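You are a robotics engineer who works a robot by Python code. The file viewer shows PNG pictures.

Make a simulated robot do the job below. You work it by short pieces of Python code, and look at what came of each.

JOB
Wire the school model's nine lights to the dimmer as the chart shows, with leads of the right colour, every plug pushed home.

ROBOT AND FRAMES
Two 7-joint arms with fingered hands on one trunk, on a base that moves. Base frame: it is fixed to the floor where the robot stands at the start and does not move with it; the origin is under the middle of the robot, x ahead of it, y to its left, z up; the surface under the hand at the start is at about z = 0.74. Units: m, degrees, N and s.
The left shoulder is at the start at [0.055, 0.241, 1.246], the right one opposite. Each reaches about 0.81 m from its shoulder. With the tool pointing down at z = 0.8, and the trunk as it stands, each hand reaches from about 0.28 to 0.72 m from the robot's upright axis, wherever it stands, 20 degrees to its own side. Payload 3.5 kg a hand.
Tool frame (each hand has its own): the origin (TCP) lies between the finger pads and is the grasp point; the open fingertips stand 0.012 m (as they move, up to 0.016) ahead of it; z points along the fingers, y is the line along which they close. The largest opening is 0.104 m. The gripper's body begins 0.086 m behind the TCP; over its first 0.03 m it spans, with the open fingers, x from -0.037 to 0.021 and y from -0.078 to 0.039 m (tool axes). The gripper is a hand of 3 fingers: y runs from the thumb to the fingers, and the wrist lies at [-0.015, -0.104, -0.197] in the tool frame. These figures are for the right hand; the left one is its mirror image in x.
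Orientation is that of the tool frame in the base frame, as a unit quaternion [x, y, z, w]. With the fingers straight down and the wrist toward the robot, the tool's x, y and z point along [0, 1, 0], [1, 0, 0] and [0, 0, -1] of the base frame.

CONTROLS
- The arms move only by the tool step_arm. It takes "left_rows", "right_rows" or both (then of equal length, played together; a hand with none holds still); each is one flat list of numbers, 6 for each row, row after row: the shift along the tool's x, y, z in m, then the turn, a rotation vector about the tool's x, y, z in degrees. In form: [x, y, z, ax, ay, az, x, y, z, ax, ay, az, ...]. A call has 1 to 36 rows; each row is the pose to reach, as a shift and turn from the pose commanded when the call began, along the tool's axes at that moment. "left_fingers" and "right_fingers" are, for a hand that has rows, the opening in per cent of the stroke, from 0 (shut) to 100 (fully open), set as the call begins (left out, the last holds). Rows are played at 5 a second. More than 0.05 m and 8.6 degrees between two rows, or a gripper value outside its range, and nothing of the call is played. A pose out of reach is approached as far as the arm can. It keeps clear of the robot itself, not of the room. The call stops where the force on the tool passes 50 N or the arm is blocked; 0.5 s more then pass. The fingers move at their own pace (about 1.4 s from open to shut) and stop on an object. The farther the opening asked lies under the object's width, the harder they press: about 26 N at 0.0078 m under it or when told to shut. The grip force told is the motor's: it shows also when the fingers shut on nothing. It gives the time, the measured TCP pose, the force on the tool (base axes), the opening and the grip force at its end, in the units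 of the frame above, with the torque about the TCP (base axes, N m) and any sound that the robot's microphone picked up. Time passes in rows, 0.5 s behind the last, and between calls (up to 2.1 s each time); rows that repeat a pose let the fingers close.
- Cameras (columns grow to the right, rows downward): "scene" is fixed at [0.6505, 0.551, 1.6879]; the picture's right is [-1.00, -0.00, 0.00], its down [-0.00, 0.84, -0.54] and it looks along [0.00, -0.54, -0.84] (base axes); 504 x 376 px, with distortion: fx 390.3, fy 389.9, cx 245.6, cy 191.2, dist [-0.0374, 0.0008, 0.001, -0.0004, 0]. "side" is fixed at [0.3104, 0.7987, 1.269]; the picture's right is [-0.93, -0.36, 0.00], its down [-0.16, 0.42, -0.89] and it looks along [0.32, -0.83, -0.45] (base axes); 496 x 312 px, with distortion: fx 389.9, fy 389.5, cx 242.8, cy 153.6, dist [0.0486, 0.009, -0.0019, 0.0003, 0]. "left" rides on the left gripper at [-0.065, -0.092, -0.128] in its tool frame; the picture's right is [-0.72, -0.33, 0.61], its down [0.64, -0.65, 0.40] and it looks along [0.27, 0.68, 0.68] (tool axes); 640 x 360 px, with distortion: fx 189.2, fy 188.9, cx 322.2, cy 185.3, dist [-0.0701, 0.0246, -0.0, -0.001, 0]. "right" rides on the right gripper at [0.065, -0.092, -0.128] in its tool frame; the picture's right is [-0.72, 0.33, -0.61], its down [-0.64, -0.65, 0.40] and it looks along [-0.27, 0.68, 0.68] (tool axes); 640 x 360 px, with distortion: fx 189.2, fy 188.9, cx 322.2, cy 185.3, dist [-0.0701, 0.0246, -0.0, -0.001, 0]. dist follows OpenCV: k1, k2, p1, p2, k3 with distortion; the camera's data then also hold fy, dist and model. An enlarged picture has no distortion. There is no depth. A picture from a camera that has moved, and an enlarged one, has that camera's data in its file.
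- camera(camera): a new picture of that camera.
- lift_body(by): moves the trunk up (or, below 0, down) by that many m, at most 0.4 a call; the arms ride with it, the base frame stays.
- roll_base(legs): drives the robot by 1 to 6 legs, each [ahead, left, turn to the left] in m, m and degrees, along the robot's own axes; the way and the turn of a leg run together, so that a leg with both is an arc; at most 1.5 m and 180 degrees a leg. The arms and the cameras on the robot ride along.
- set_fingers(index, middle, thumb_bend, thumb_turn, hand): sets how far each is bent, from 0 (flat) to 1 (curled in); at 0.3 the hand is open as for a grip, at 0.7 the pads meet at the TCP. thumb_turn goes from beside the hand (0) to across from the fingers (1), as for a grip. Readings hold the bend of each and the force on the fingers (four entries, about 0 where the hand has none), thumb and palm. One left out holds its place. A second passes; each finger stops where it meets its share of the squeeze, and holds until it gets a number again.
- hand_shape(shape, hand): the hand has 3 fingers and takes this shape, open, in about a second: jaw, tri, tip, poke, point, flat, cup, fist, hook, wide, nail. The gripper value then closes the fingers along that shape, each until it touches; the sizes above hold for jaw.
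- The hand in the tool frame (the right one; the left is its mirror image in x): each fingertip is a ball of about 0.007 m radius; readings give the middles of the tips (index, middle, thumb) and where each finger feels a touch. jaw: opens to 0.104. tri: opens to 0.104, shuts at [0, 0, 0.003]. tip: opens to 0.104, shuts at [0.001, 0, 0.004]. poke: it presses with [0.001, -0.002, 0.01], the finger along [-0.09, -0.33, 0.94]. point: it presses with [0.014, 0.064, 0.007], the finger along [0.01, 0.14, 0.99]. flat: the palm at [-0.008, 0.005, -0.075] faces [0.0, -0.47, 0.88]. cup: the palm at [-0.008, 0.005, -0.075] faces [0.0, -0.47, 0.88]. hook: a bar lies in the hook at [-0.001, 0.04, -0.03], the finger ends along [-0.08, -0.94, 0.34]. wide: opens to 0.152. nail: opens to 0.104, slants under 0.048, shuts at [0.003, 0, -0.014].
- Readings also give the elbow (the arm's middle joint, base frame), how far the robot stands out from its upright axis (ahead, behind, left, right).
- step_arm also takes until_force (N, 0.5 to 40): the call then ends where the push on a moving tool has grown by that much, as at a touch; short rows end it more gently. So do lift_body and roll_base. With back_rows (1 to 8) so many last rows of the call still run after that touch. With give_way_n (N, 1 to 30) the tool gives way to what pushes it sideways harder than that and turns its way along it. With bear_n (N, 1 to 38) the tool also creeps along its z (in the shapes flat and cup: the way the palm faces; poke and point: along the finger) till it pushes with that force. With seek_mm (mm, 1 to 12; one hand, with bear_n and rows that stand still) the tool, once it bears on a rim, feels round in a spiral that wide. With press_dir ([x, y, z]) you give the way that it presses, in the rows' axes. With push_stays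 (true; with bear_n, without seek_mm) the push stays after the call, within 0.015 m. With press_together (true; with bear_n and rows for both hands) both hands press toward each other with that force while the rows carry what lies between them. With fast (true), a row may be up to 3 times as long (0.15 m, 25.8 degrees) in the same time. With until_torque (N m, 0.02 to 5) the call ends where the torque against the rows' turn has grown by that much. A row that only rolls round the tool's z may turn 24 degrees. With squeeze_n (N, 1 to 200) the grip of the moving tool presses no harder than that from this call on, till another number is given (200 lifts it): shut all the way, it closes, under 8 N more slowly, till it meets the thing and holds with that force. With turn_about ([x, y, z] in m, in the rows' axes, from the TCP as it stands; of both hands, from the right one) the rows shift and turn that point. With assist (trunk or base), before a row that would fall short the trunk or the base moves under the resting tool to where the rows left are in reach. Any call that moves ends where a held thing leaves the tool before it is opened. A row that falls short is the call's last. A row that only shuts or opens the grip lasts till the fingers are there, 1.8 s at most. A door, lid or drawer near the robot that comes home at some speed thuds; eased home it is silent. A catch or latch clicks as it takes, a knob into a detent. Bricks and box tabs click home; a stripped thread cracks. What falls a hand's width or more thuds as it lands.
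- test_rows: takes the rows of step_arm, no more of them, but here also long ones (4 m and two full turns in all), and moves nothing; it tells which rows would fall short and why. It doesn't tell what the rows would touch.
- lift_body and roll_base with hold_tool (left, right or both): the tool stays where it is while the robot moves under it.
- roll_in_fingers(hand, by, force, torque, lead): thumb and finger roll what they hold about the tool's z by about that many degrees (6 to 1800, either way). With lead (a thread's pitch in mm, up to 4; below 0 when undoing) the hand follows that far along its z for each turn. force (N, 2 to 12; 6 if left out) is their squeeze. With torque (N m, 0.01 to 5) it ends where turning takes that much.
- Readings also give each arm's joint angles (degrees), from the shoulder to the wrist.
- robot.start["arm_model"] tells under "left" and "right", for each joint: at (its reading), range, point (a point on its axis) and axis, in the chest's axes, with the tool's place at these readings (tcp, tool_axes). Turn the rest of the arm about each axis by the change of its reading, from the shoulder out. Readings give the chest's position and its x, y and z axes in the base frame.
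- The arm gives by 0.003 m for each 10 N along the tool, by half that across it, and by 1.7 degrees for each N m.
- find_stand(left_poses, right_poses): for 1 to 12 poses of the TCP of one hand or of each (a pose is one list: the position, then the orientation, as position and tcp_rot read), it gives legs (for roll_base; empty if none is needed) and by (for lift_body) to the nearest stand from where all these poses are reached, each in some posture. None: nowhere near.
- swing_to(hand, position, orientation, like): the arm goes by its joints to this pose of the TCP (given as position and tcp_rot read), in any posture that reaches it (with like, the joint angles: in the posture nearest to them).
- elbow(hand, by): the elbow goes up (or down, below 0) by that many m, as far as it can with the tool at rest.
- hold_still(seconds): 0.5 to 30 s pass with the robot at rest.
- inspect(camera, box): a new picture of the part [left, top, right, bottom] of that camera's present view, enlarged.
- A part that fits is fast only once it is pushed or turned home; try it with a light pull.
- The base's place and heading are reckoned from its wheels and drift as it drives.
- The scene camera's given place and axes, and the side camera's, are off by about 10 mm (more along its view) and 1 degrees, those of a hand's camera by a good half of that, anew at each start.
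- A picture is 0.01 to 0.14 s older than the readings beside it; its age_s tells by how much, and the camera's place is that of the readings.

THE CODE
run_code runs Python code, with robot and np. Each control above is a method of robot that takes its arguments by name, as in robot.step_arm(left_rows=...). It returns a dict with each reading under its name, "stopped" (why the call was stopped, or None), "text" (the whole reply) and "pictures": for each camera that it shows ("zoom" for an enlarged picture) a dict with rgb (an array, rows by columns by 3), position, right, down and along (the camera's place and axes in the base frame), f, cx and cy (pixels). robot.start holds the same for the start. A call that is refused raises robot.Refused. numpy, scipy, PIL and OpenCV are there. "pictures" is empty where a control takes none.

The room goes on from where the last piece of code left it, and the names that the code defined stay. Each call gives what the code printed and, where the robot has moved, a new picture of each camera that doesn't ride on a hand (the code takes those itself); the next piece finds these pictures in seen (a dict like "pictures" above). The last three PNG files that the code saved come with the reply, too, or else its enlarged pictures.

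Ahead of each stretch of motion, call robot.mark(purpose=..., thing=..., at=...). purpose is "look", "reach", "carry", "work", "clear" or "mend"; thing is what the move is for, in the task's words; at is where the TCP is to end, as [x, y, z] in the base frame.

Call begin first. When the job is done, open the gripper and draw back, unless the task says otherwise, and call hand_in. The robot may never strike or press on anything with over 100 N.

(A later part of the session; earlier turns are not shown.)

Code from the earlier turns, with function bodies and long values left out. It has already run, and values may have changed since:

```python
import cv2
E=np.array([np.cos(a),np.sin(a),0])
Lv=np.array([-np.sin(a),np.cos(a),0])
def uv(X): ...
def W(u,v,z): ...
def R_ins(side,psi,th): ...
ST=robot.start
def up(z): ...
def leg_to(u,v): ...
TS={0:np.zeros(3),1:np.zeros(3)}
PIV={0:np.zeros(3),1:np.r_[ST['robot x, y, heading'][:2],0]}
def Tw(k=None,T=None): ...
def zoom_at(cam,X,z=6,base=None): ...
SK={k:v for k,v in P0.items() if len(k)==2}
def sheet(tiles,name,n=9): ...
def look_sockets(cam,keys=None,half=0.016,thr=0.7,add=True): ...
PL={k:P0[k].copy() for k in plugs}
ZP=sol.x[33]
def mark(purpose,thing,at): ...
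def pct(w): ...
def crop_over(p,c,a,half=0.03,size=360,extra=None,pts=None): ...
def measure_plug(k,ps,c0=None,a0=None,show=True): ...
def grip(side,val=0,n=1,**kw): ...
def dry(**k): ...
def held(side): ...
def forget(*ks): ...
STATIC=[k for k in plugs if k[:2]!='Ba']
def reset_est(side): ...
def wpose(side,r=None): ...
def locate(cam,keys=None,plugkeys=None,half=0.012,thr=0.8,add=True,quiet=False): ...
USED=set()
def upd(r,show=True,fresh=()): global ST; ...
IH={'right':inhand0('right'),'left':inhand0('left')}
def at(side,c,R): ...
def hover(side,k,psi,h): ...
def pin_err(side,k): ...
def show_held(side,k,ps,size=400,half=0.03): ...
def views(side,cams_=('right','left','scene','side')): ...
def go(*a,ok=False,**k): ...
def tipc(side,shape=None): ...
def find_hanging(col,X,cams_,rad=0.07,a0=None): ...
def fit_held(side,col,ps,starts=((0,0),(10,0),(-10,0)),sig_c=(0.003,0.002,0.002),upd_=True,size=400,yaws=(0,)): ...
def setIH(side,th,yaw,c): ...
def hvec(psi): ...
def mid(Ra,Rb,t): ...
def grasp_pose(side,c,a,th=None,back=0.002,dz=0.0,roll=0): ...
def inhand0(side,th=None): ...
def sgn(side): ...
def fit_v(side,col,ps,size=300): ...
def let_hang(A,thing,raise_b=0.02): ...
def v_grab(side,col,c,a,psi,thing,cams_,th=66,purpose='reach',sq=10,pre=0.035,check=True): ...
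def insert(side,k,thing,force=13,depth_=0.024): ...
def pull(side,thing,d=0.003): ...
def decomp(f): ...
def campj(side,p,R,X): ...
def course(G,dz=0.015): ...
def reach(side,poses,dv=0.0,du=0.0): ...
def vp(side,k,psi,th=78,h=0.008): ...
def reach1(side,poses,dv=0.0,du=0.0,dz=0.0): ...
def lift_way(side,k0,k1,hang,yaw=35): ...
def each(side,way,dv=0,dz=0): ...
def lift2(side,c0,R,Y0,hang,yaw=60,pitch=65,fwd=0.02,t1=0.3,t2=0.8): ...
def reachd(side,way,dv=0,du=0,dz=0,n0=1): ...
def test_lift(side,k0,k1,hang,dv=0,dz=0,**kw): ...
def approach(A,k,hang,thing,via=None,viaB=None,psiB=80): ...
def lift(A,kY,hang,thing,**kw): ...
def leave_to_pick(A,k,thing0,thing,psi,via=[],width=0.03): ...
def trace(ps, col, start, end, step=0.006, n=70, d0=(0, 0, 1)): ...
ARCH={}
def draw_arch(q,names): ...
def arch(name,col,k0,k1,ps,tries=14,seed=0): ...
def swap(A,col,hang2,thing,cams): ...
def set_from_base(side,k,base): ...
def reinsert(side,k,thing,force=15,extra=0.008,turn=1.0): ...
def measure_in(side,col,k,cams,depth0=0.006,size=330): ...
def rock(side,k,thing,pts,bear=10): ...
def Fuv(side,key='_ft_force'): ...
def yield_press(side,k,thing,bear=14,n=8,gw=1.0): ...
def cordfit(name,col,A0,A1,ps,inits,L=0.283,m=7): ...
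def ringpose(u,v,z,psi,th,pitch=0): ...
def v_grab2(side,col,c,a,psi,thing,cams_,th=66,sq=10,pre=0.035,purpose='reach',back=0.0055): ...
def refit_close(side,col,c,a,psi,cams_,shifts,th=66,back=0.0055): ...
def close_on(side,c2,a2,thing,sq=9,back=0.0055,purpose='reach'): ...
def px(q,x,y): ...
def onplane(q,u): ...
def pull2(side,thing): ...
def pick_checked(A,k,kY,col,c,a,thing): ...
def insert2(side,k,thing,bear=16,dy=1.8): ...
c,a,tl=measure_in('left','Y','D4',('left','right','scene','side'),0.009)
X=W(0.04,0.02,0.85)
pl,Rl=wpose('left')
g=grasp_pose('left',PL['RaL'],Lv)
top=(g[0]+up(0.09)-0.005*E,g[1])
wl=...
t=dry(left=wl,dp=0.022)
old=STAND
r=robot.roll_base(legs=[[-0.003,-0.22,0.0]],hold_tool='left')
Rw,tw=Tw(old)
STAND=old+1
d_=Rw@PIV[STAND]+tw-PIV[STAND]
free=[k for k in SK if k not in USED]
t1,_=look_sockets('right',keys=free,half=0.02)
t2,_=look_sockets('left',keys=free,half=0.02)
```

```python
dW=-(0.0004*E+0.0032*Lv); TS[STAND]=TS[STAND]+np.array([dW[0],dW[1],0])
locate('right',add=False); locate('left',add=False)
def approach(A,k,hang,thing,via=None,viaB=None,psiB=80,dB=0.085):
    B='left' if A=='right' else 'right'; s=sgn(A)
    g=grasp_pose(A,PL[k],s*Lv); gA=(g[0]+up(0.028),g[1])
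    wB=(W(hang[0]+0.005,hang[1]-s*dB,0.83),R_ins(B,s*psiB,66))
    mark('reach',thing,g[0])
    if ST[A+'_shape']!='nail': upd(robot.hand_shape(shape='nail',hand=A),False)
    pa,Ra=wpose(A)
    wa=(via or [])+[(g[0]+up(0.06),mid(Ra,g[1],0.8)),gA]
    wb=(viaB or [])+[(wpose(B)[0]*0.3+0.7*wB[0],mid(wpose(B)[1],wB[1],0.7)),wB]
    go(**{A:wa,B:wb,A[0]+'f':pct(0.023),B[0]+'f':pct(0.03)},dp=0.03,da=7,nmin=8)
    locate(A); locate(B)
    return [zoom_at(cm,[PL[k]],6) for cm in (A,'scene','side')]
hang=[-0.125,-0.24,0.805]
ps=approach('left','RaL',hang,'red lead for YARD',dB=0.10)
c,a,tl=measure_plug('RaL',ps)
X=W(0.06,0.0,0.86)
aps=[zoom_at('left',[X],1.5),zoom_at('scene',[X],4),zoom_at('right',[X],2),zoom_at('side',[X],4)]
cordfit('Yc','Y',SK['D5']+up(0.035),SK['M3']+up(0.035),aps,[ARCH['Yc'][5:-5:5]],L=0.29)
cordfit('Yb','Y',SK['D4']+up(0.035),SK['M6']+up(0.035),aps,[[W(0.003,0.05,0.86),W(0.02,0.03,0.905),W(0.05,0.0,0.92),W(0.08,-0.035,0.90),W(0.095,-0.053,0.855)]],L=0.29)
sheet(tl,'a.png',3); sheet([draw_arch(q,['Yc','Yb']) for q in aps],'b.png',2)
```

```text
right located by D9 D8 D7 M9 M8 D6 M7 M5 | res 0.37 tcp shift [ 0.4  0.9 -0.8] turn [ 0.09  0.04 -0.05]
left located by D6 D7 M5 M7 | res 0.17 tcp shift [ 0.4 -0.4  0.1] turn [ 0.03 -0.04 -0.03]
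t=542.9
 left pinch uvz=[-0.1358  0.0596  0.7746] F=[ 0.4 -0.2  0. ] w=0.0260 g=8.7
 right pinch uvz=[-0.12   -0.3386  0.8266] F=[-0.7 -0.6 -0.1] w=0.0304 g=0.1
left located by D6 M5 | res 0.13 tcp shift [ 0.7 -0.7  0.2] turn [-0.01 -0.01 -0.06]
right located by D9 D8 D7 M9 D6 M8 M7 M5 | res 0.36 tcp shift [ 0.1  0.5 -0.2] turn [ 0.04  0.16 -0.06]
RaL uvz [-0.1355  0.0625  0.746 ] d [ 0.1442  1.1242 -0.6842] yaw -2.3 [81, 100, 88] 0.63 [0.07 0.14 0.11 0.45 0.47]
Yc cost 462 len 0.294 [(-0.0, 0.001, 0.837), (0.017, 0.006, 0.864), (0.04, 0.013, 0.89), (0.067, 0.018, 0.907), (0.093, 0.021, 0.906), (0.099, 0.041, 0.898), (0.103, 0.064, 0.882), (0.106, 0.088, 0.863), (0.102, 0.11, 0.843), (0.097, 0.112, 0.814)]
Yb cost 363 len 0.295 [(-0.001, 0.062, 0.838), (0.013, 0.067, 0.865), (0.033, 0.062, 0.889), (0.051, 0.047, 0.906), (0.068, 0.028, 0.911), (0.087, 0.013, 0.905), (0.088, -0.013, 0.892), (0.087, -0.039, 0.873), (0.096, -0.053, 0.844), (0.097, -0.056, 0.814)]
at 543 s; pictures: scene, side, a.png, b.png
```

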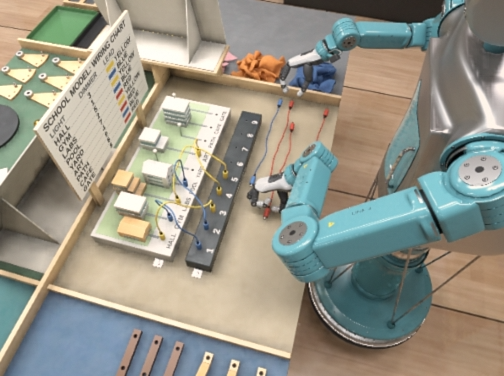

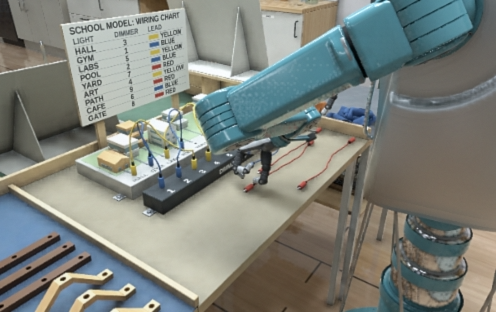

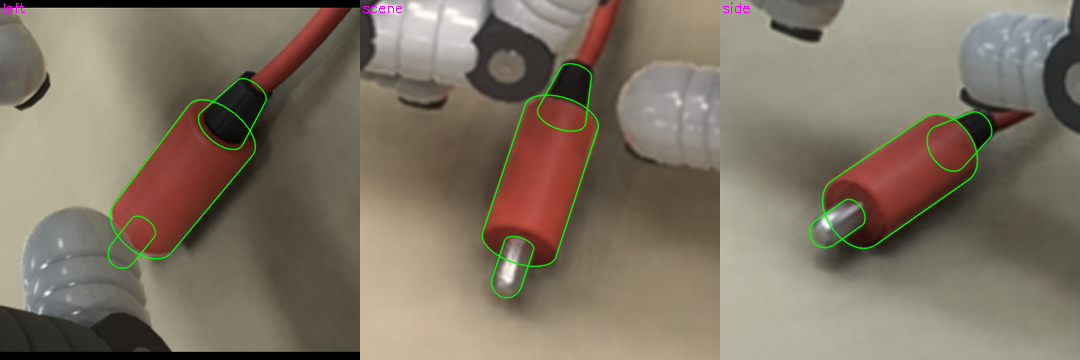

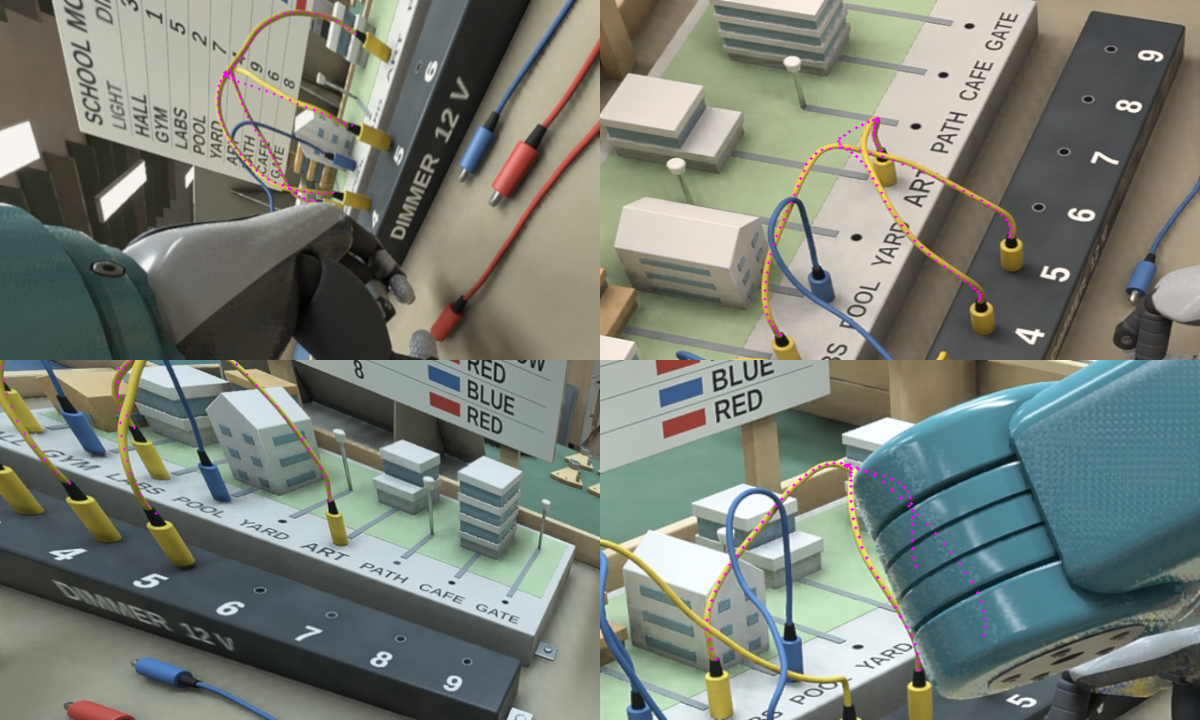

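```python
good,tl=pick_checked('left','RaL','RaR','R',c,a,'red lead for YARD')
if good:
    r=lift('left','RaR',hang,'red lead for YARD',yaw=55,pitch=65,fwd=0.01)
    locate('right')
    cH,aH,t2=find_hanging('R',W(-0.108,-0.255,0.797),['right','scene','side'],rad=0.04)
    tl+=[cv2.resize(x,(300,300)) for x in t2]
sheet(tl,'a.png',5)
```

```text
left touch: True pinch above plug axis 2.2 [[-0.0064, 0.0155, -0.0063], None, None] [1.0, 0.0, 0.0, 0.1, 0.0, 0.0]
t=547.2
 left pinch uvz=[-0.1376  0.0611  0.7489] F=[ 0.2 -0.4  1.7] w=0.0077 g=5.7
 right pinch uvz=[-0.1199 -0.3382  0.8264] F=[-0.2  0.1 -0. ] w=0.0304 g=0.1
  >> left_touch: [[-0.0039, 0.0052, -0.0114], -, [-0.0024, -0.0083, -0.0138]]
[[-0.0045, 0.0095, -0.0139], [0.0084, -0.0014, -0.0565], [-0.0027, -0.0128, -0.015]] [6.1, 0.0, 0.0, 0.0, 4.9, 0.0]
lifted 0.0078 [2.9, 0.0, 0.0, 0.0, 2.9, 0.0] [[-0.003, 0.0054, -0.0142], None, [-0.0025, -0.0062, -0.0138]]
left in hand c [-1.5  1.3 -9.2] theta,yaw [22.3  1.4] pinch from front 16.3 [61, 46] 0.61 [0.22 0.16 0.19 1.09 1.1 ] | tilt u,v [ 3.7 86.3]
good True
23 rows: every row is in reach
t=553.3
 left pinch uvz=[-0.079  -0.2011  1.0985] F=[-0.5 -0.5  0. ] w=0.0067 g=4.9
 right pinch uvz=[-0.1199 -0.3382  0.8264] F=[-0.9  0.1  0.3] w=0.0304 g=0.0
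  >> left_touch: [[-0.003, 0.0045, -0.0112], -, [-0.0027, -0.0074, -0.0134]]
right located by D9 D8 D7 M9 D6 M8 M7 M5 | res 0.29 tcp shift [ 0.1 -0.2  0.2] turn [-0.01  0.05  0.01]
plug at [-0.1105 -0.2522  0.7963] axis [ 0.03  0.03 -1.  ] [79, 87, 102] 0.63 [0.06 0.07 0.15 0.42 0.52]
at 558 s; pictures: scene, side, a.png
```

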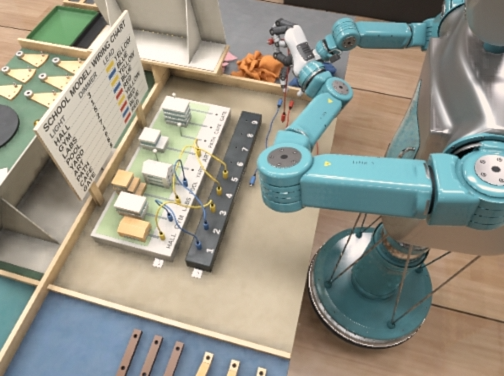

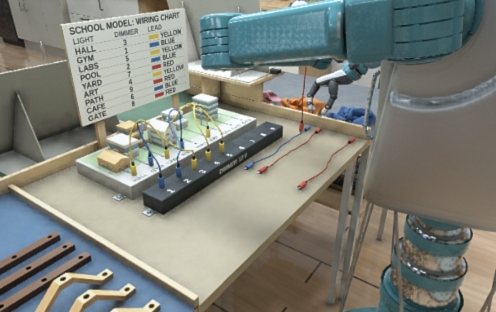

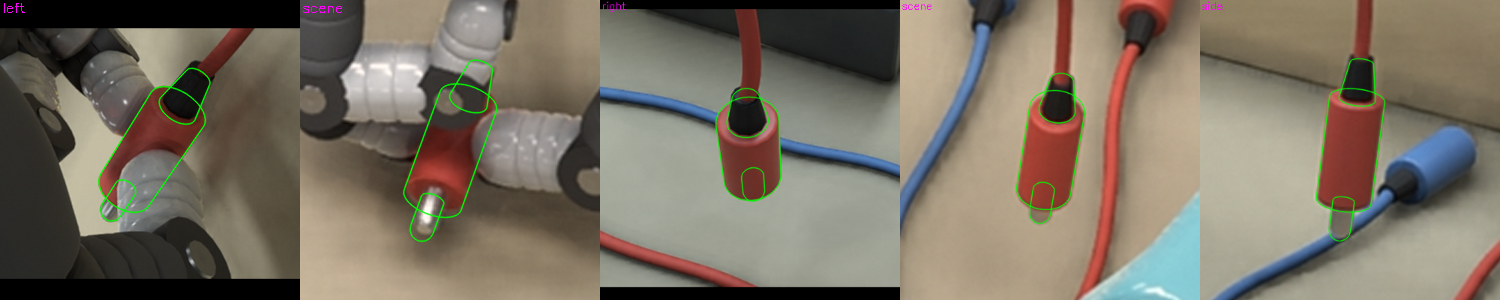

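```python
ok,c2,a2,tl=v_grab2('right','R',cH,aH,80,'red lead for YARD, hanging plug',['right','scene','side'],back=0.003)
if ok:
    ps=[zoom_at(cm,[held('right')[0]],6) for cm in ('right','scene','side')]
    tl=fit_v('right','R',ps)
    tl+=swap('left','R',[-0.11,-0.15,0.80],'red lead for YARD',None)[:3]
sheet(tl,'a.png',3)
```

```text
in tool [-2.  -0.3  5.1] [65.8  0.3] [65, 89, 102] 0.59 off [-1.1 -1.  -0.3]
[[0.0087, 0.0031, 0.0029], [-0.0083, 0.0101, 0.0033], [0.0007, -0.0096, 0.0013]] [2.4, 5.7, 0.1, 0.0, 6.4, 0.0] 0.0054
right in hand [-0.9  1.5  5.6] [82.2 -8.9] [12, 49, 61] 0.73 [0.21 0.16 0.11 1.04 0.64]
  d 0.238  d 0.215  d 0.211  d 0.254
17 rows: every row is in reach
t=565.0
 left pinch uvz=[-0.1127 -0.1365  0.8255] F=[-0.5  0.8 -0.6] w=0.0053 g=5.3
 right pinch uvz=[-0.059  -0.2006  1.06  ] F=[ 0.4 -0.2  0.1] w=0.0045 g=7.1
  >> left_touch: [[-0.002, 0.004, -0.0104], -, [-0.0013, -0.0077, -0.0095]]
  >> right_touch: [[0.0051, 0.0027, 0.0012], [-0.0064, 0.0062, 0.0034], [0.0003, -0.0037, 0.0027]]
at 565 s; pictures: scene, side, a.png
```

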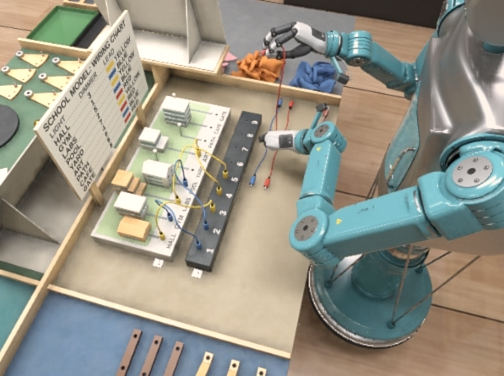

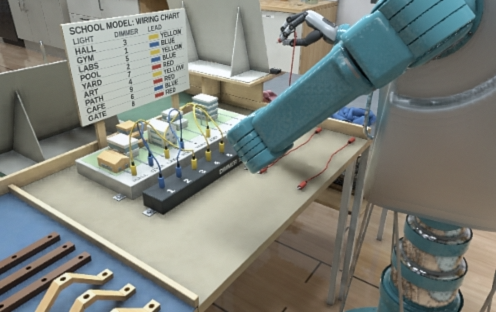

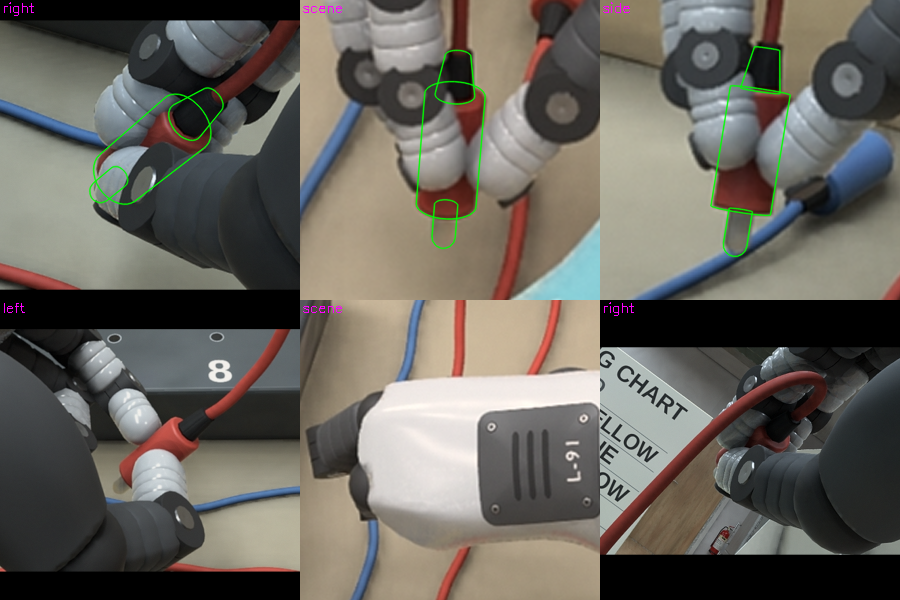

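```python
r=let_hang('left','red lead for YARD, second plug')
locate('left')
cH,aH,tl=find_hanging('R',W(-0.113,-0.175,0.82),['left','scene'],rad=0.035)
sheet(tl,'a.png',2)
```

```text
t=567.6
 left pinch uvz=[-0.125  -0.0966  0.8097] F=[ 0.9 -0.3  0.1] w=0.0923 g=0.1
 right pinch uvz=[-0.0596 -0.2014  1.0802] F=[ 0.5  0.2 -0.1] w=0.0045 g=7.3
  >> right_touch: [[0.0065, 0.0028, 0.0011], [-0.0061, 0.0057, 0.0042], [-0.0004, -0.0041, 0.0034]]
left located by D7 D8 D9 M7 M8 M9 M5 | res 0.29 tcp shift [0.5 0.2 0.1] turn [ 0.02 -0.03  0.02]
plug at [-0.1068 -0.1804  0.8224] axis [ 0.13  0.06 -0.99] [85, 90] 0.55 [0.1  0.09 0.19 0.59 0.5 ]
at 573 s; pictures: scene, side, a.png
```

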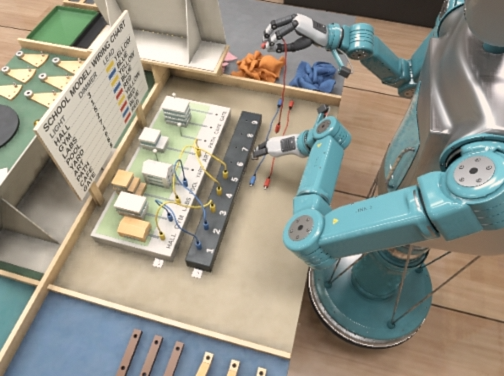

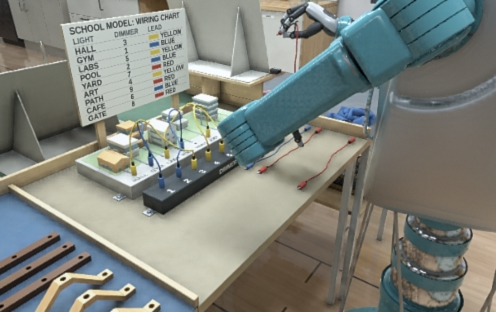

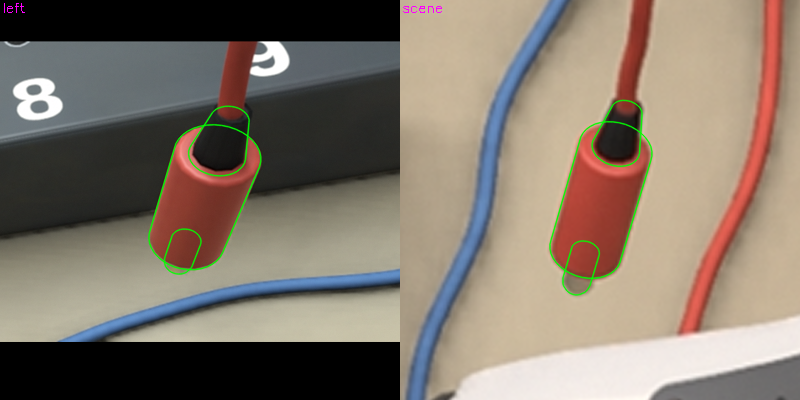

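```python
ok,c2,a2,tl=v_grab2('left','R',cH,aH,-80,'red lead for YARD, second plug',['left','scene'],back=0.003)
if ok:
    pl,Rl=wpose('left'); pr,Rr=wpose('right')
    setIH('left',80,-7,[0.5,2.0,6.6])
    hl=hover('left','M5',-112,0.009); RW=R_ins('right',80,68)
    wl=[at('left',W(-0.07,-0.12,0.86),mid(Rl,hl[1],0.3)),at('left',W(0.0,-0.075,0.905),mid(Rl,hl[1],0.7)),at('left',W(0.08,-0.058,0.925),hl[1]),at('left',W(0.124,-0.028,0.91),hl[1]),at('left',W(0.116,-0.008,0.855),hl[1]),hl]
    wr=[at('right',W(-0.045,-0.245,1.03),mid(Rr,RW,0.25)),at('right',W(-0.03,-0.255,0.98),mid(Rr,RW,0.6)),at('right',W(-0.01,-0.235,0.93),mid(Rr,RW,0.9)),at('right',W(0.0,-0.205,0.90),RW),at('right',W(0.0,-0.192,0.885),RW),at('right',W(0.0,-0.187,0.88),RW)]
    t=dry(left=wl,right=wr,dp=0.02,da=6); print(t)
    if 'every row' in t:
        mark('carry','red lead to YARD socket',hl[0])
        go(left=wl,right=wr,dp=0.02,da=6)
        locate('left'); locate('right')
        P=views('left')
        tl=fit_held('left','R',[P['left'],P['right'],P['scene'],P['side']],starts=((0,0),(5,0),(-5,0)),yaws=(0,-5),sig_c=(0.002,0.001,0.001))
        pin_err('left','M5')
        X=W(0.06,-0.02,0.86)
        tl=show_held('left','M5',[P['left'],P['right'],P['scene'],P['side']],size=330,half=0.035)+[crop_over(zoom_at(cm,[X],z),X,None,half=0.13,size=330) for cm,z in (('left',1.0),('right',1.5),('scene',4),('side',4))]
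sheet(tl,'a.png',4)
```

```text
in tool [-1.2 -2.2  6.7] [65.5 -0.8] [56, 59] 0.50 off [ 2.6 -0.9 -2.2]
[[-0.0092, 0.0092, 0.0047], [0.0086, 0.0087, 0.0042], [-0.0008, -0.0107, 0.003]] [5.6, 4.1, 0.0, 0.0, 7.9, 0.0] 0.0013
22 rows: every row is in reach
t=581.0
 left pinch uvz=[0.0949 0.0012 0.8143] F=[ 0.1 -0.1  0. ] w=0.0001 g=10.6
 right pinch uvz=[-0.0011 -0.1872  0.8825] F=[ 0.7  0.3 -0.4] w=0.0045 g=6.9
  >> left_touch: [[-0.0072, 0.0069, 0.0038], [0.0036, 0.0026, 0.005], [-0.0012, -0.0032, 0.004]]
  >> right_touch: [[0.0061, 0.0034, 0.0008], [-0.006, 0.0054, 0.0036], [0.0001, -0.0042, 0.0023]]
left located by D6 D7 M7 D8 M8 D9 M9 | res 0.38 tcp shift [0.2 1.1 0.5] turn [-0.01 -0.06  0.12]
right located by D7 D9 D6 M8 M7 M5 | res 0.33 tcp shift [1.6 0.2 0.2] turn [-0.04 -0.09 -0.06]
left in hand c [-1.1  3.4  9.3] theta,yaw [78.6 -1.4] pinch from front 18.3 [37, 47, 0, 31] 0.51 [0.15 0.17 0.1  0.85 0.59] | tilt u,v [ 5.9 -0.7]
left M5 pin tip - socket (u,v,z) mm [ 3.5 -1.4  7.5] tilt [ 5.9 -0.7]
at 581 s; pictures: scene, side, a.png
```

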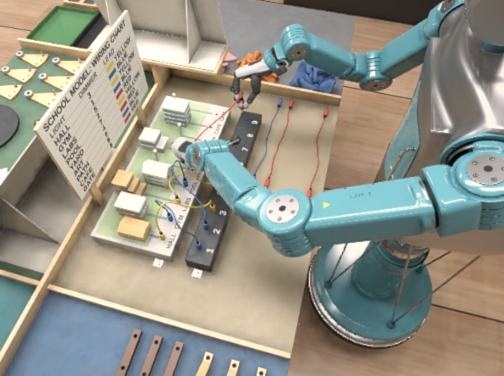

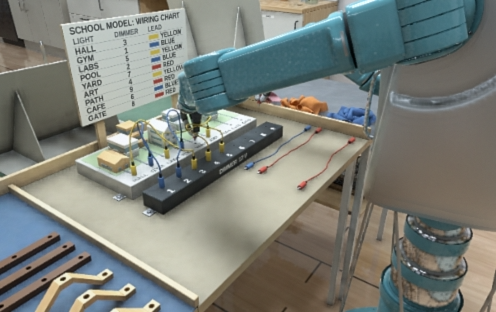

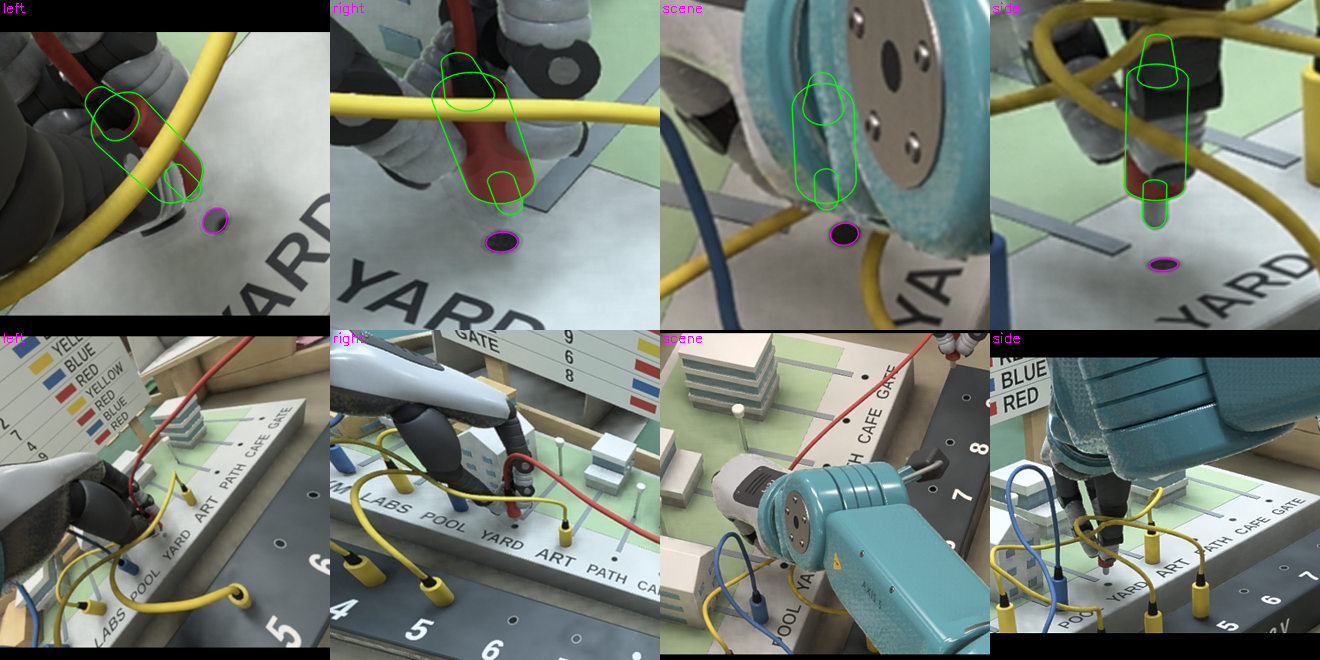

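```python
ok=insert2('left','M5','red lead into YARD socket')
c,a,tl=measure_in('left','R','M5',('left','right','side'),0.009)
X=W(0.06,-0.01,0.85)
sheet(tl+[crop_over(zoom_at(cm,[X],z),X,None,half=0.10,size=330) for cm,z in (('left',1.0),('right',2),('side',5))],'a.png',3); print(ST['left_touch'],ST['left_fingertips'])
```

```text
M5 depth by reading 3.7 mm F [-0.2  1.1 -1. ] [8.3, 5.0, 0.1, 0.0, 8.2, 0.0] [] stopped in row 8 (left hand): the force on the tool changed 
M5 sank 11.4 F [-2.5  2.4  8.4] [9.2, 7.5, 0.0, 0.0, 10.9, 0.0] ['heard: snap'] None
pull [ 0.2 -0.1 -1. ] []
pull [ 0.5 -0.6 -4.7] []
M5 centre [ 0.3 -0.3 13.4] axis [-0.042  0.03  -0.999] [35, 43, 13] 0.66 [0.17 0.09 0.19 0.93 0.52]
left M5 pin tip - socket (u,v,z) mm [-0.2  0.2 -9.5] tilt [-1.7  1.4]
[-1.7  5.5  5.8] [77.8 -3.4]
tips [array([  0.5, -10.2,  15.5]), array([ 1.2, 11.1, 14.3]), array([-10.5,   7.6,  15.3])]
[[-0.0087, 0.0088, 0.0055], [0.0055, 0.003, 0.0046], [0.0001, -0.002, 0.0029]] [[-0.011, 0.0092, 0.0056], [0.0088, 0.002, 0.0026], [0.0012, -0.0075, 0.0029]]
at 587 s; pictures: scene, side, a.png
```

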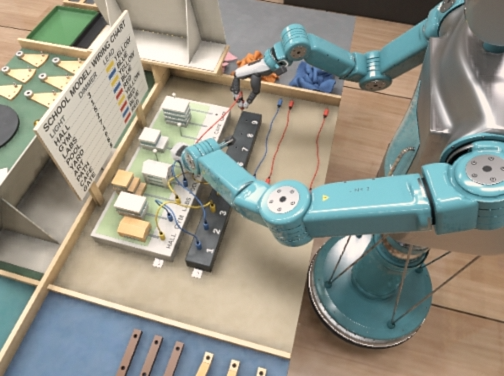

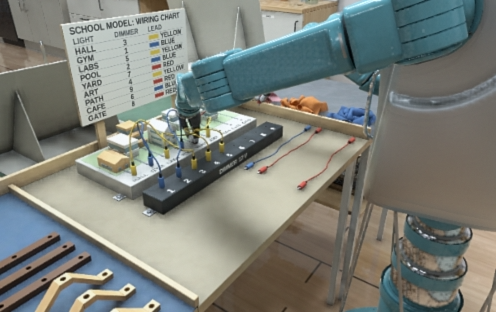

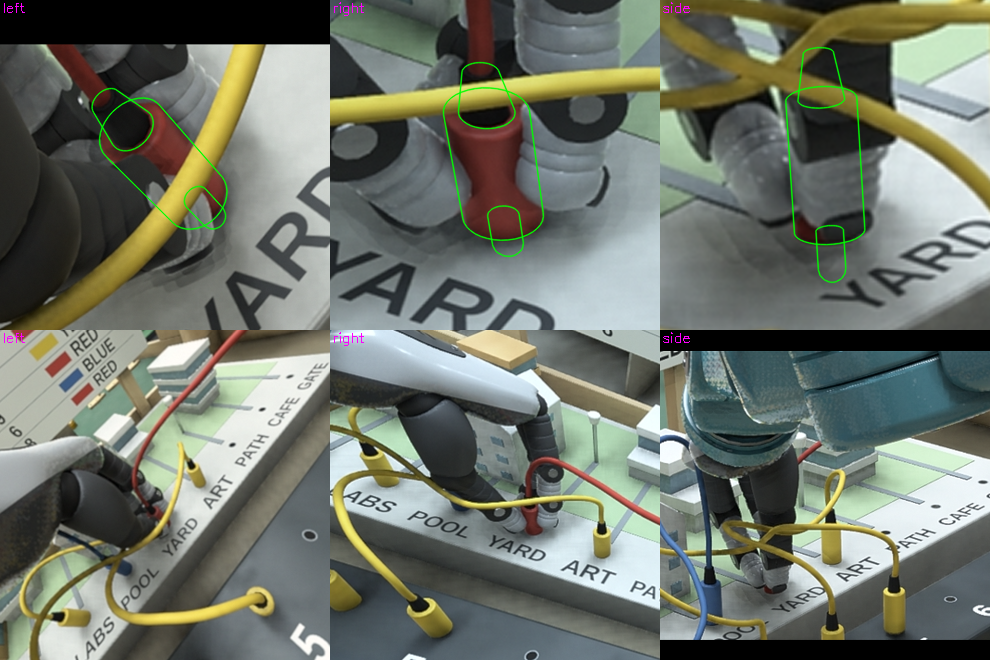

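```python
USED.add('M5')
pl,Rl=wpose('left'); yh=Rl[:,1]*[1,1,0]
mark('clear','red lead in YARD socket',pl+up(0.11))
grip('left',pct(0.026),n=2)
r=go(left=[(pl+up(0.02)+0.004*yh,Rl),(pl+up(0.05)+0.014*yh,Rl),(pl+up(0.085)+0.026*yh,Rl)],dp=0.01,until_force=2.5)
X=W(0.08,-0.02,0.87)
sheet([crop_over(zoom_at(cm,[X],z),X,None,half=0.11,size=430) for cm,z in (('right',1.5),('scene',4),('side',4))],'a.png',3)
```

```text
t=588.9
 left pinch uvz=[0.093  0.0036 0.7946] F=[ 0.1  0.1 -0.2] w=0.0253 g=0.0
 right pinch uvz=[ 0.0005 -0.187   0.8828] F=[ 0.1  0.2 -0.1] w=0.0045 g=6.9
  >> right_touch: [[0.0068, 0.0026, 0.0009], [-0.0063, 0.0059, 0.004], [-0.0006, -0.0044, 0.0029]]
t=593.0
 left pinch uvz=[ 0.1169 -0.0063  0.8806] F=[ 1.1 -0.1  0.8] w=0.0252 g=0.2
 right pinch uvz=[ 0.0005 -0.187   0.8828] F=[0.5 0.5 0.1] w=0.0045 g=7.3
  >> right_touch: [[0.0056, 0.003, 0.0014], [-0.0055, 0.0063, 0.0046], [0.0, -0.0044, 0.003]]
at 593 s; pictures: scene, side, a.png
```

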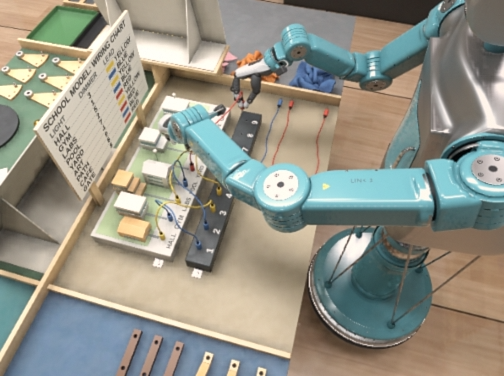

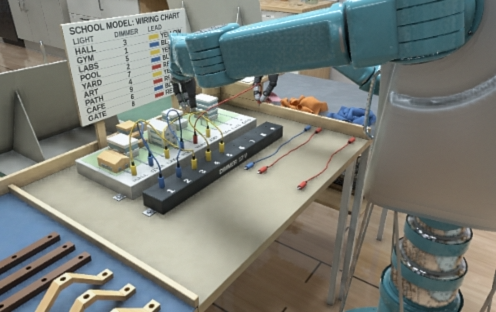

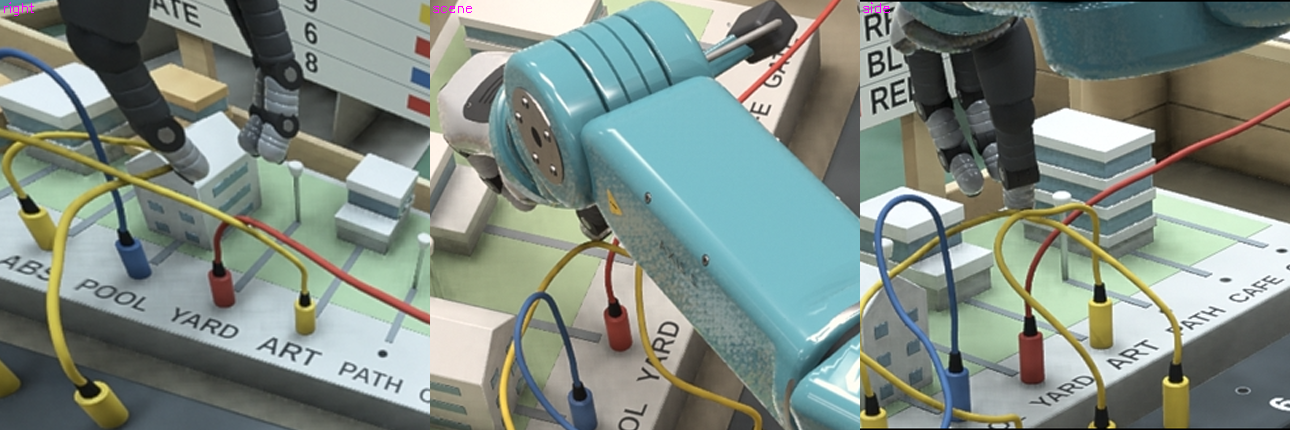

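```python
pl,Rl=wpose('left'); pr,Rr=wpose('right')
RB=R_ins('left',-80,66); waitL=(W(-0.125,0.03,0.835),RB)
wl=[(pl+up(0.06)+0.003*E,Rl),(W(0.04,0.0,0.96),mid(Rl,RB,0.3)),(W(-0.07,0.015,0.925),mid(Rl,RB,0.75)),(W(-0.115,0.025,0.865),RB),waitL]
hr=hover('right','D7',78,0.009)
wr=[(pr,Rr),(pr,Rr),(pr*0.85+0.15*hr[0],mid(Rr,hr[1],0.3)),(hr[0]+up(0.03)-0.02*Lv,hr[1]),hr]
t=dry(left=wl,right=wr,dp=0.028,da=6); print(t)
if 'every row' in t:
    mark('carry','red lead to dimmer socket 7',hr[0])
    go(left=wl,right=wr,dp=0.028,da=6,lf=pct(0.03))
    locate('left'); locate('right')
    P=views('right')
    tl=fit_held('right','R',[P['left'],P['right'],P['scene'],P['side']],starts=((0,0),(5,0),(-5,0)),yaws=(0,-5),sig_c=(0.002,0.001,0.001))
    pin_err('right','D7')
    sheet(show_held('right','D7',[P['left'],P['right'],P['scene'],P['side']],size=330,half=0.035),'a.png',4)
```

```text
14 rows: every row is in reach
t=596.1
 left pinch uvz=[-0.1248  0.0285  0.8323] F=[-0.2 -0.4 -0.4] w=0.0281 g=0.0
 right pinch uvz=[-0.0024 -0.1112  0.8128] F=[-0.7 -0.5  0.6] w=0.0034 g=6.9
  >> right_touch: [[0.0061, 0.0032, 0.0044], [-0.0046, 0.0062, 0.0043], [-0.0003, -0.0043, 0.0026]]
left located by D6 D7 D8 D9 M7 | res 0.38 tcp shift [ 0.7 -0.8  0.7] turn [ 0.06 -0.03 -0.12]
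right located by D9 M7 | res 0.21 tcp shift [0.6 1.  0.7] turn [ 0.04 -0.08 -0.01]
right in hand c [-0.5  3.1  6. ] theta,yaw [84.3 -7.1] pinch from front 15.0 [9, 17, 30, 0] 0.52 [0.46 0.29 0.26 1.41 0.83] | tilt u,v [2.3 1.6]
right D7 pin tip - socket (u,v,z) mm [2.4 1.6 9.1] tilt [2.3 1.6]
at 597 s; pictures: scene, side, a.png
```

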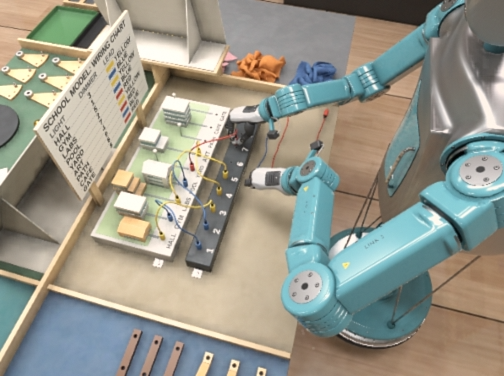

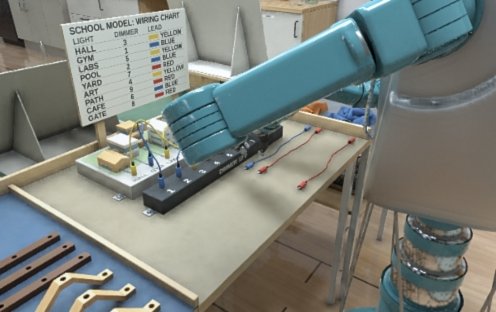

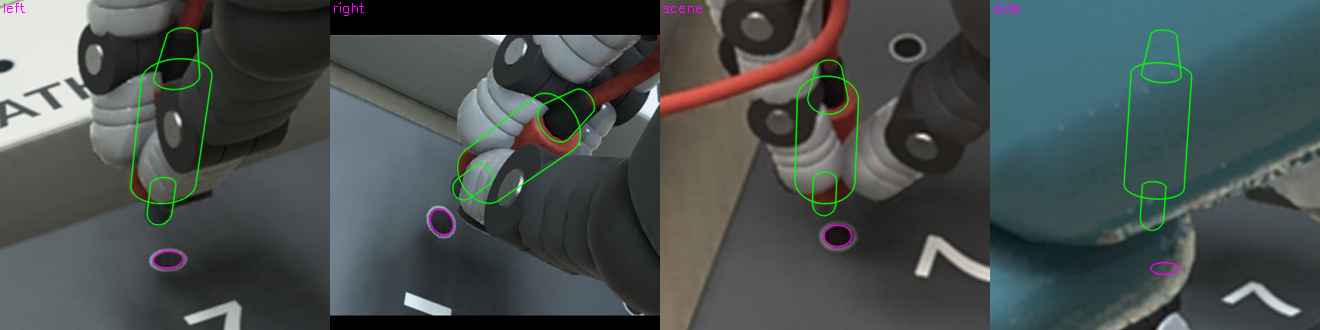

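```python
ok=insert2('right','D7','red lead into dimmer socket 7')
c,a,tl=measure_in('right','R','D7',('left','right','scene'),0.009)
sheet(tl,'a.png',3); print(ST['right_touch'],ST['right_fingertips'])
```

```text
D7 depth by reading 5.7 mm F [0.4 0.2 0.7] [3.9, 8.6, 0.0, 0.0, 7.9, 0.0] [] stopped in row 8 (right hand): the force on the tool changed
D7 sank 10.4 F [-0.5 -0.9 12.6] [7.0, 11.5, 0.0, 0.0, 9.0, 0.1] ['heard: snap'] None
pull [ 2.   0.1 -1.3] []
pull [ 1.9  0.5 -4.8] []
D7 centre [-0.2 -0.2 12.8] axis [-0.002  0.015 -1.   ] [3, 17, 22] 0.44 [0.31 0.31 0.57 1.68 1.16]
right D7 pin tip - socket (u,v,z) mm [  0.    0.1 -10.1] tilt [0.3 0.8]
[-0.   4.4  2.5] [85.3 -7.2]
tips [array([ 2.1,  9.6, 12.5]), array([ 4. , -9.9, 10.5]), array([-11.9,   3. ,  11.7])]
[[0.0062, 0.005, 0.0059], [-0.0057, 0.0071, 0.0058], [0.0011, -0.0017, 0.0022]] [[0.0099, 0.0045, 0.0038], [-0.0089, 0.01, 0.0048], [0.0007, -0.0079, 0.0022]]
at 602 s; pictures: scene, side, a.png
```

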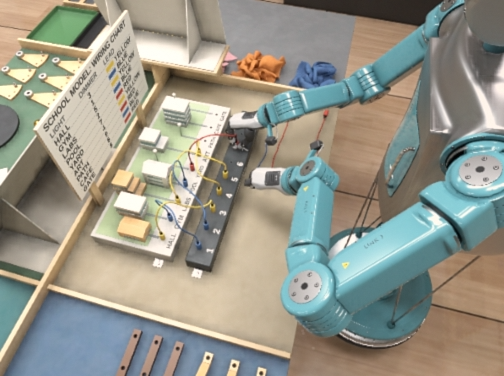

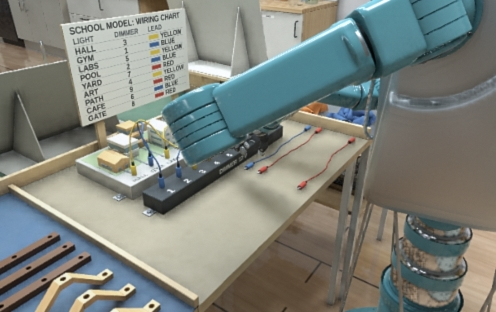

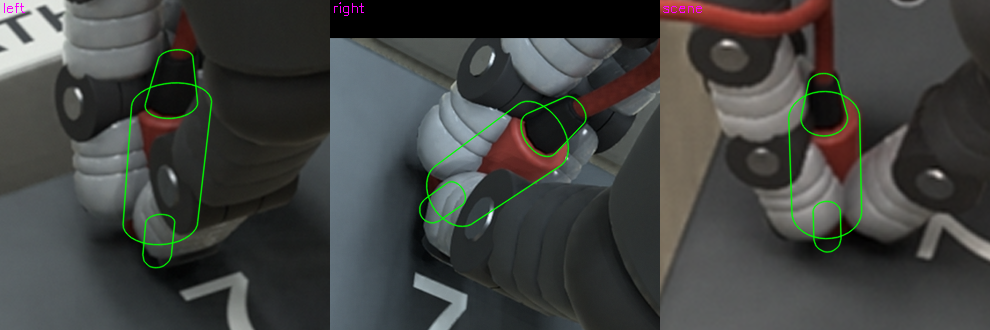

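```python
USED.add('D7')
def release(side,thing,to,w=0.028):
    p,R=wpose(side); mark('clear',thing,to)
    return go(**{side:[(p+up(0.003),R)],side[0]+'f':pct(w)},hold=1,test=False,show=False)
hang=[-0.118,-0.32,0.805]
print(test_lift('left','RbL','RbR',hang,yaw=55,pitch=65,fwd=0.0))
pr,Rr=wpose('right'); RW=R_ins('right',80,66)
pl,Rl=wpose('left'); g=grasp_pose('left',PL['RbL'],Lv); top=(g[0]+up(0.09)-0.02*E,g[1])
wr=[(pr-hvec(82)*0.032+up(0.018),mid(Rr,RW,0.1)),(W(-0.03,-0.22,0.84),mid(Rr,RW,0.5)),(W(-0.10,-0.37,0.84),RW)]
wl=[(pl,Rl),(pl*0.6+0.4*top[0],mid(Rl,g[1],0.4)),top]
t=dry(left=wl,right=wr,dp=0.03); print(t); assert 'every row' in t
release('right','red lead in dimmer socket 7',wr[0][0])
mark('reach','red lead for GATE',g[0]); go(left=wl,right=wr,dp=0.03)
ps=approach('left','RbL',hang,'red lead for GATE',dB=0.09)
c,a,tl=measure_plug('RbL',ps)
X=W(0.06,-0.06,0.86)
aps=[zoom_at('left',[X],1.5),zoom_at('scene',[X],4),zoom_at('right',[X],2),zoom_at('side',[X],4)]
sheet(tl,'a.png',3); sheet([draw_arch(q,[]) for q in aps],'b.png',2)
```

```text
x3/14 the arm would 11
10 rows: every row is in reach
t=605.8
 left pinch uvz=[-0.1364 -0.0272  0.8212] F=[-0.2 -0.1 -1.2] w=0.0281 g=0.1
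 right pinch uvz=[-0.1009 -0.3692  0.8375] F=[0.6 0.2 0.1] w=0.0303 g=0.0
t=609.0
 left pinch uvz=[-0.1175 -0.0374  0.7745] F=[0.1 1.1 0. ] w=0.0231 g=0.0
 right pinch uvz=[-0.1127 -0.4088  0.8273] F=[-0.3 -0.3  0.5] w=0.0314 g=0.1
left located by D8 D6 M8 | res 0.18 tcp shift [-0.  -0.8 -0.1] turn [-0.08 -0.03 -0.04]
right located by D9 D8 M9 M8 D6 M7 | res 0.49 tcp shift [ 1.2 -0.2  0.9] turn [-0.02  0.12 -0.01]
RbL uvz [-0.1135 -0.0341  0.7459] d [ 3.7628  1.2293 -0.7271] yaw -2.6 [75, 98, 86] 0.61 [0.08 0.15 0.11 0.47 0.46]
at 609 s; pictures: scene, side, a.png, b.png
```

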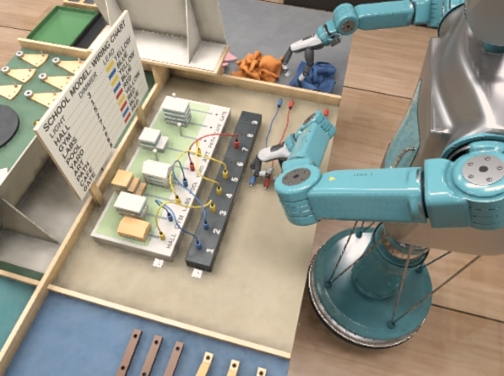

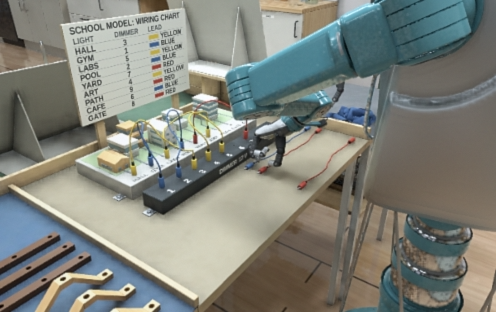

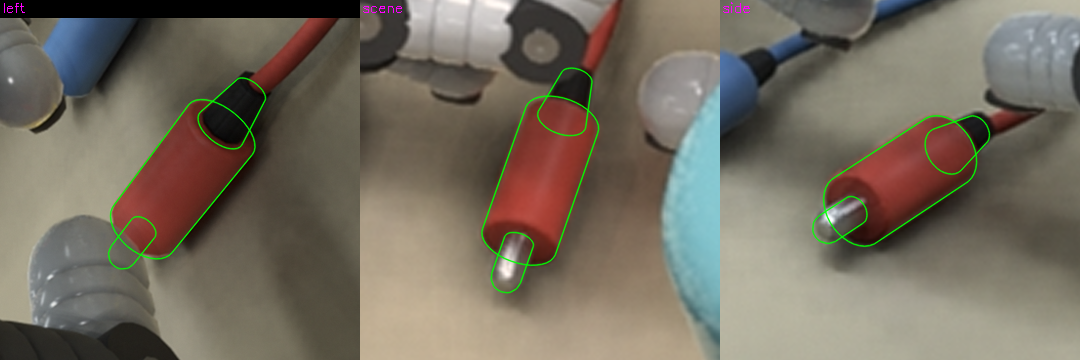

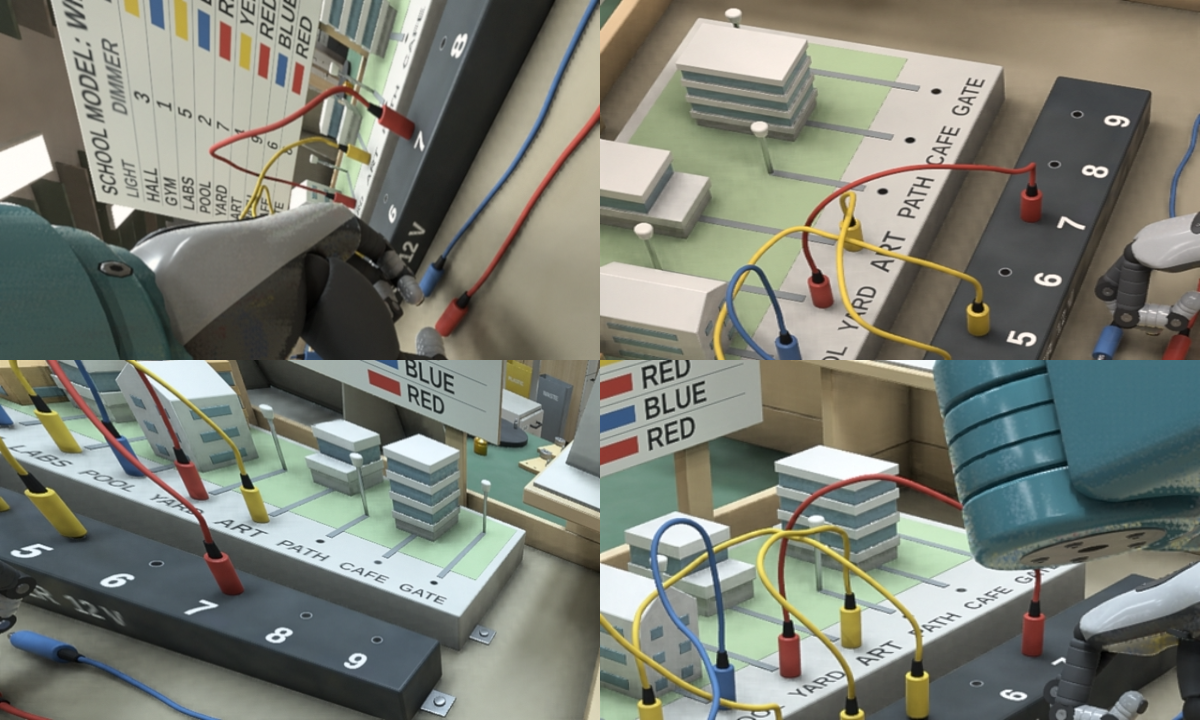

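```python
def pick2(A,k,kY,col,c,a,thing,du=0.0):
    g=grasp_pose(A,np.r_[(c+du*E)[:2],ZP],a); mark('reach',thing,g[0])
    r=go(**{A:[(g[0]+up(0.012),g[1]),(g[0]+up(0.004),g[1]),(g[0]-up(0.0025),g[1])]},dp=0.005,until_force=2.0,test=False,show=False)
    p,R=wpose(A); hgt=(p+R@tipc(A))[2]-ZP; print('height %.1f'%(hgt*1e3),r.get(A+'_touch'))
    if hgt>0.0058: return False,[crop_over(zoom_at(cm,[c],5),c,a,size=300,half=0.05) for cm in (A,'scene','side')]
    r=grip(A,0,6,squeeze_n=5.5); IH[A]=inhand0(A)
    p,R=wpose(A); mark('carry',thing,p+up(0.016))
    r=go(**{A:[(p+up(0.016),R)]},dp=0.008,show=False); print(r[A+'_width'],r[A+'_finger forces'],r.get(A+'_touch'))
    forget(k,kY)
    for x in (k,kY):
        if x in STATIC: STATIC.remove(x)
    tl=fit_held(A,col,[zoom_at(cm,[held(A)[0]],6) for cm in (A,'scene','side')],size=300)
    good=r[A+'_width']>0.0055 and min(r[A+'_finger forces'][0],r[A+'_finger forces'][4])>2.5 and -0.0135<IH[A][0][2]<-0.006
    print('good',good); return good,tl
print(test_lift('left','RbL','RbR',hang,yaw=55,pitch=65,fwd=0.0))
good,tl=pick2('left','RbL','RbR','R',c,a,'red lead for GATE',du=-0.002)
if good:
    r=lift('left','RbR',hang,'red lead for GATE',yaw=55,pitch=65,fwd=0.0)
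    locate('right')
    cH,aH,t2=find_hanging('R',W(-0.103,-0.333,0.797),['right','scene','side'],rad=0.035)
    tl+=[cv2.resize(x,(300,300)) for x in t2]
sheet(tl,'a.png',3)
```

```text
ok
height 7.3 None
at 611 s; pictures: scene, side, a.png
```

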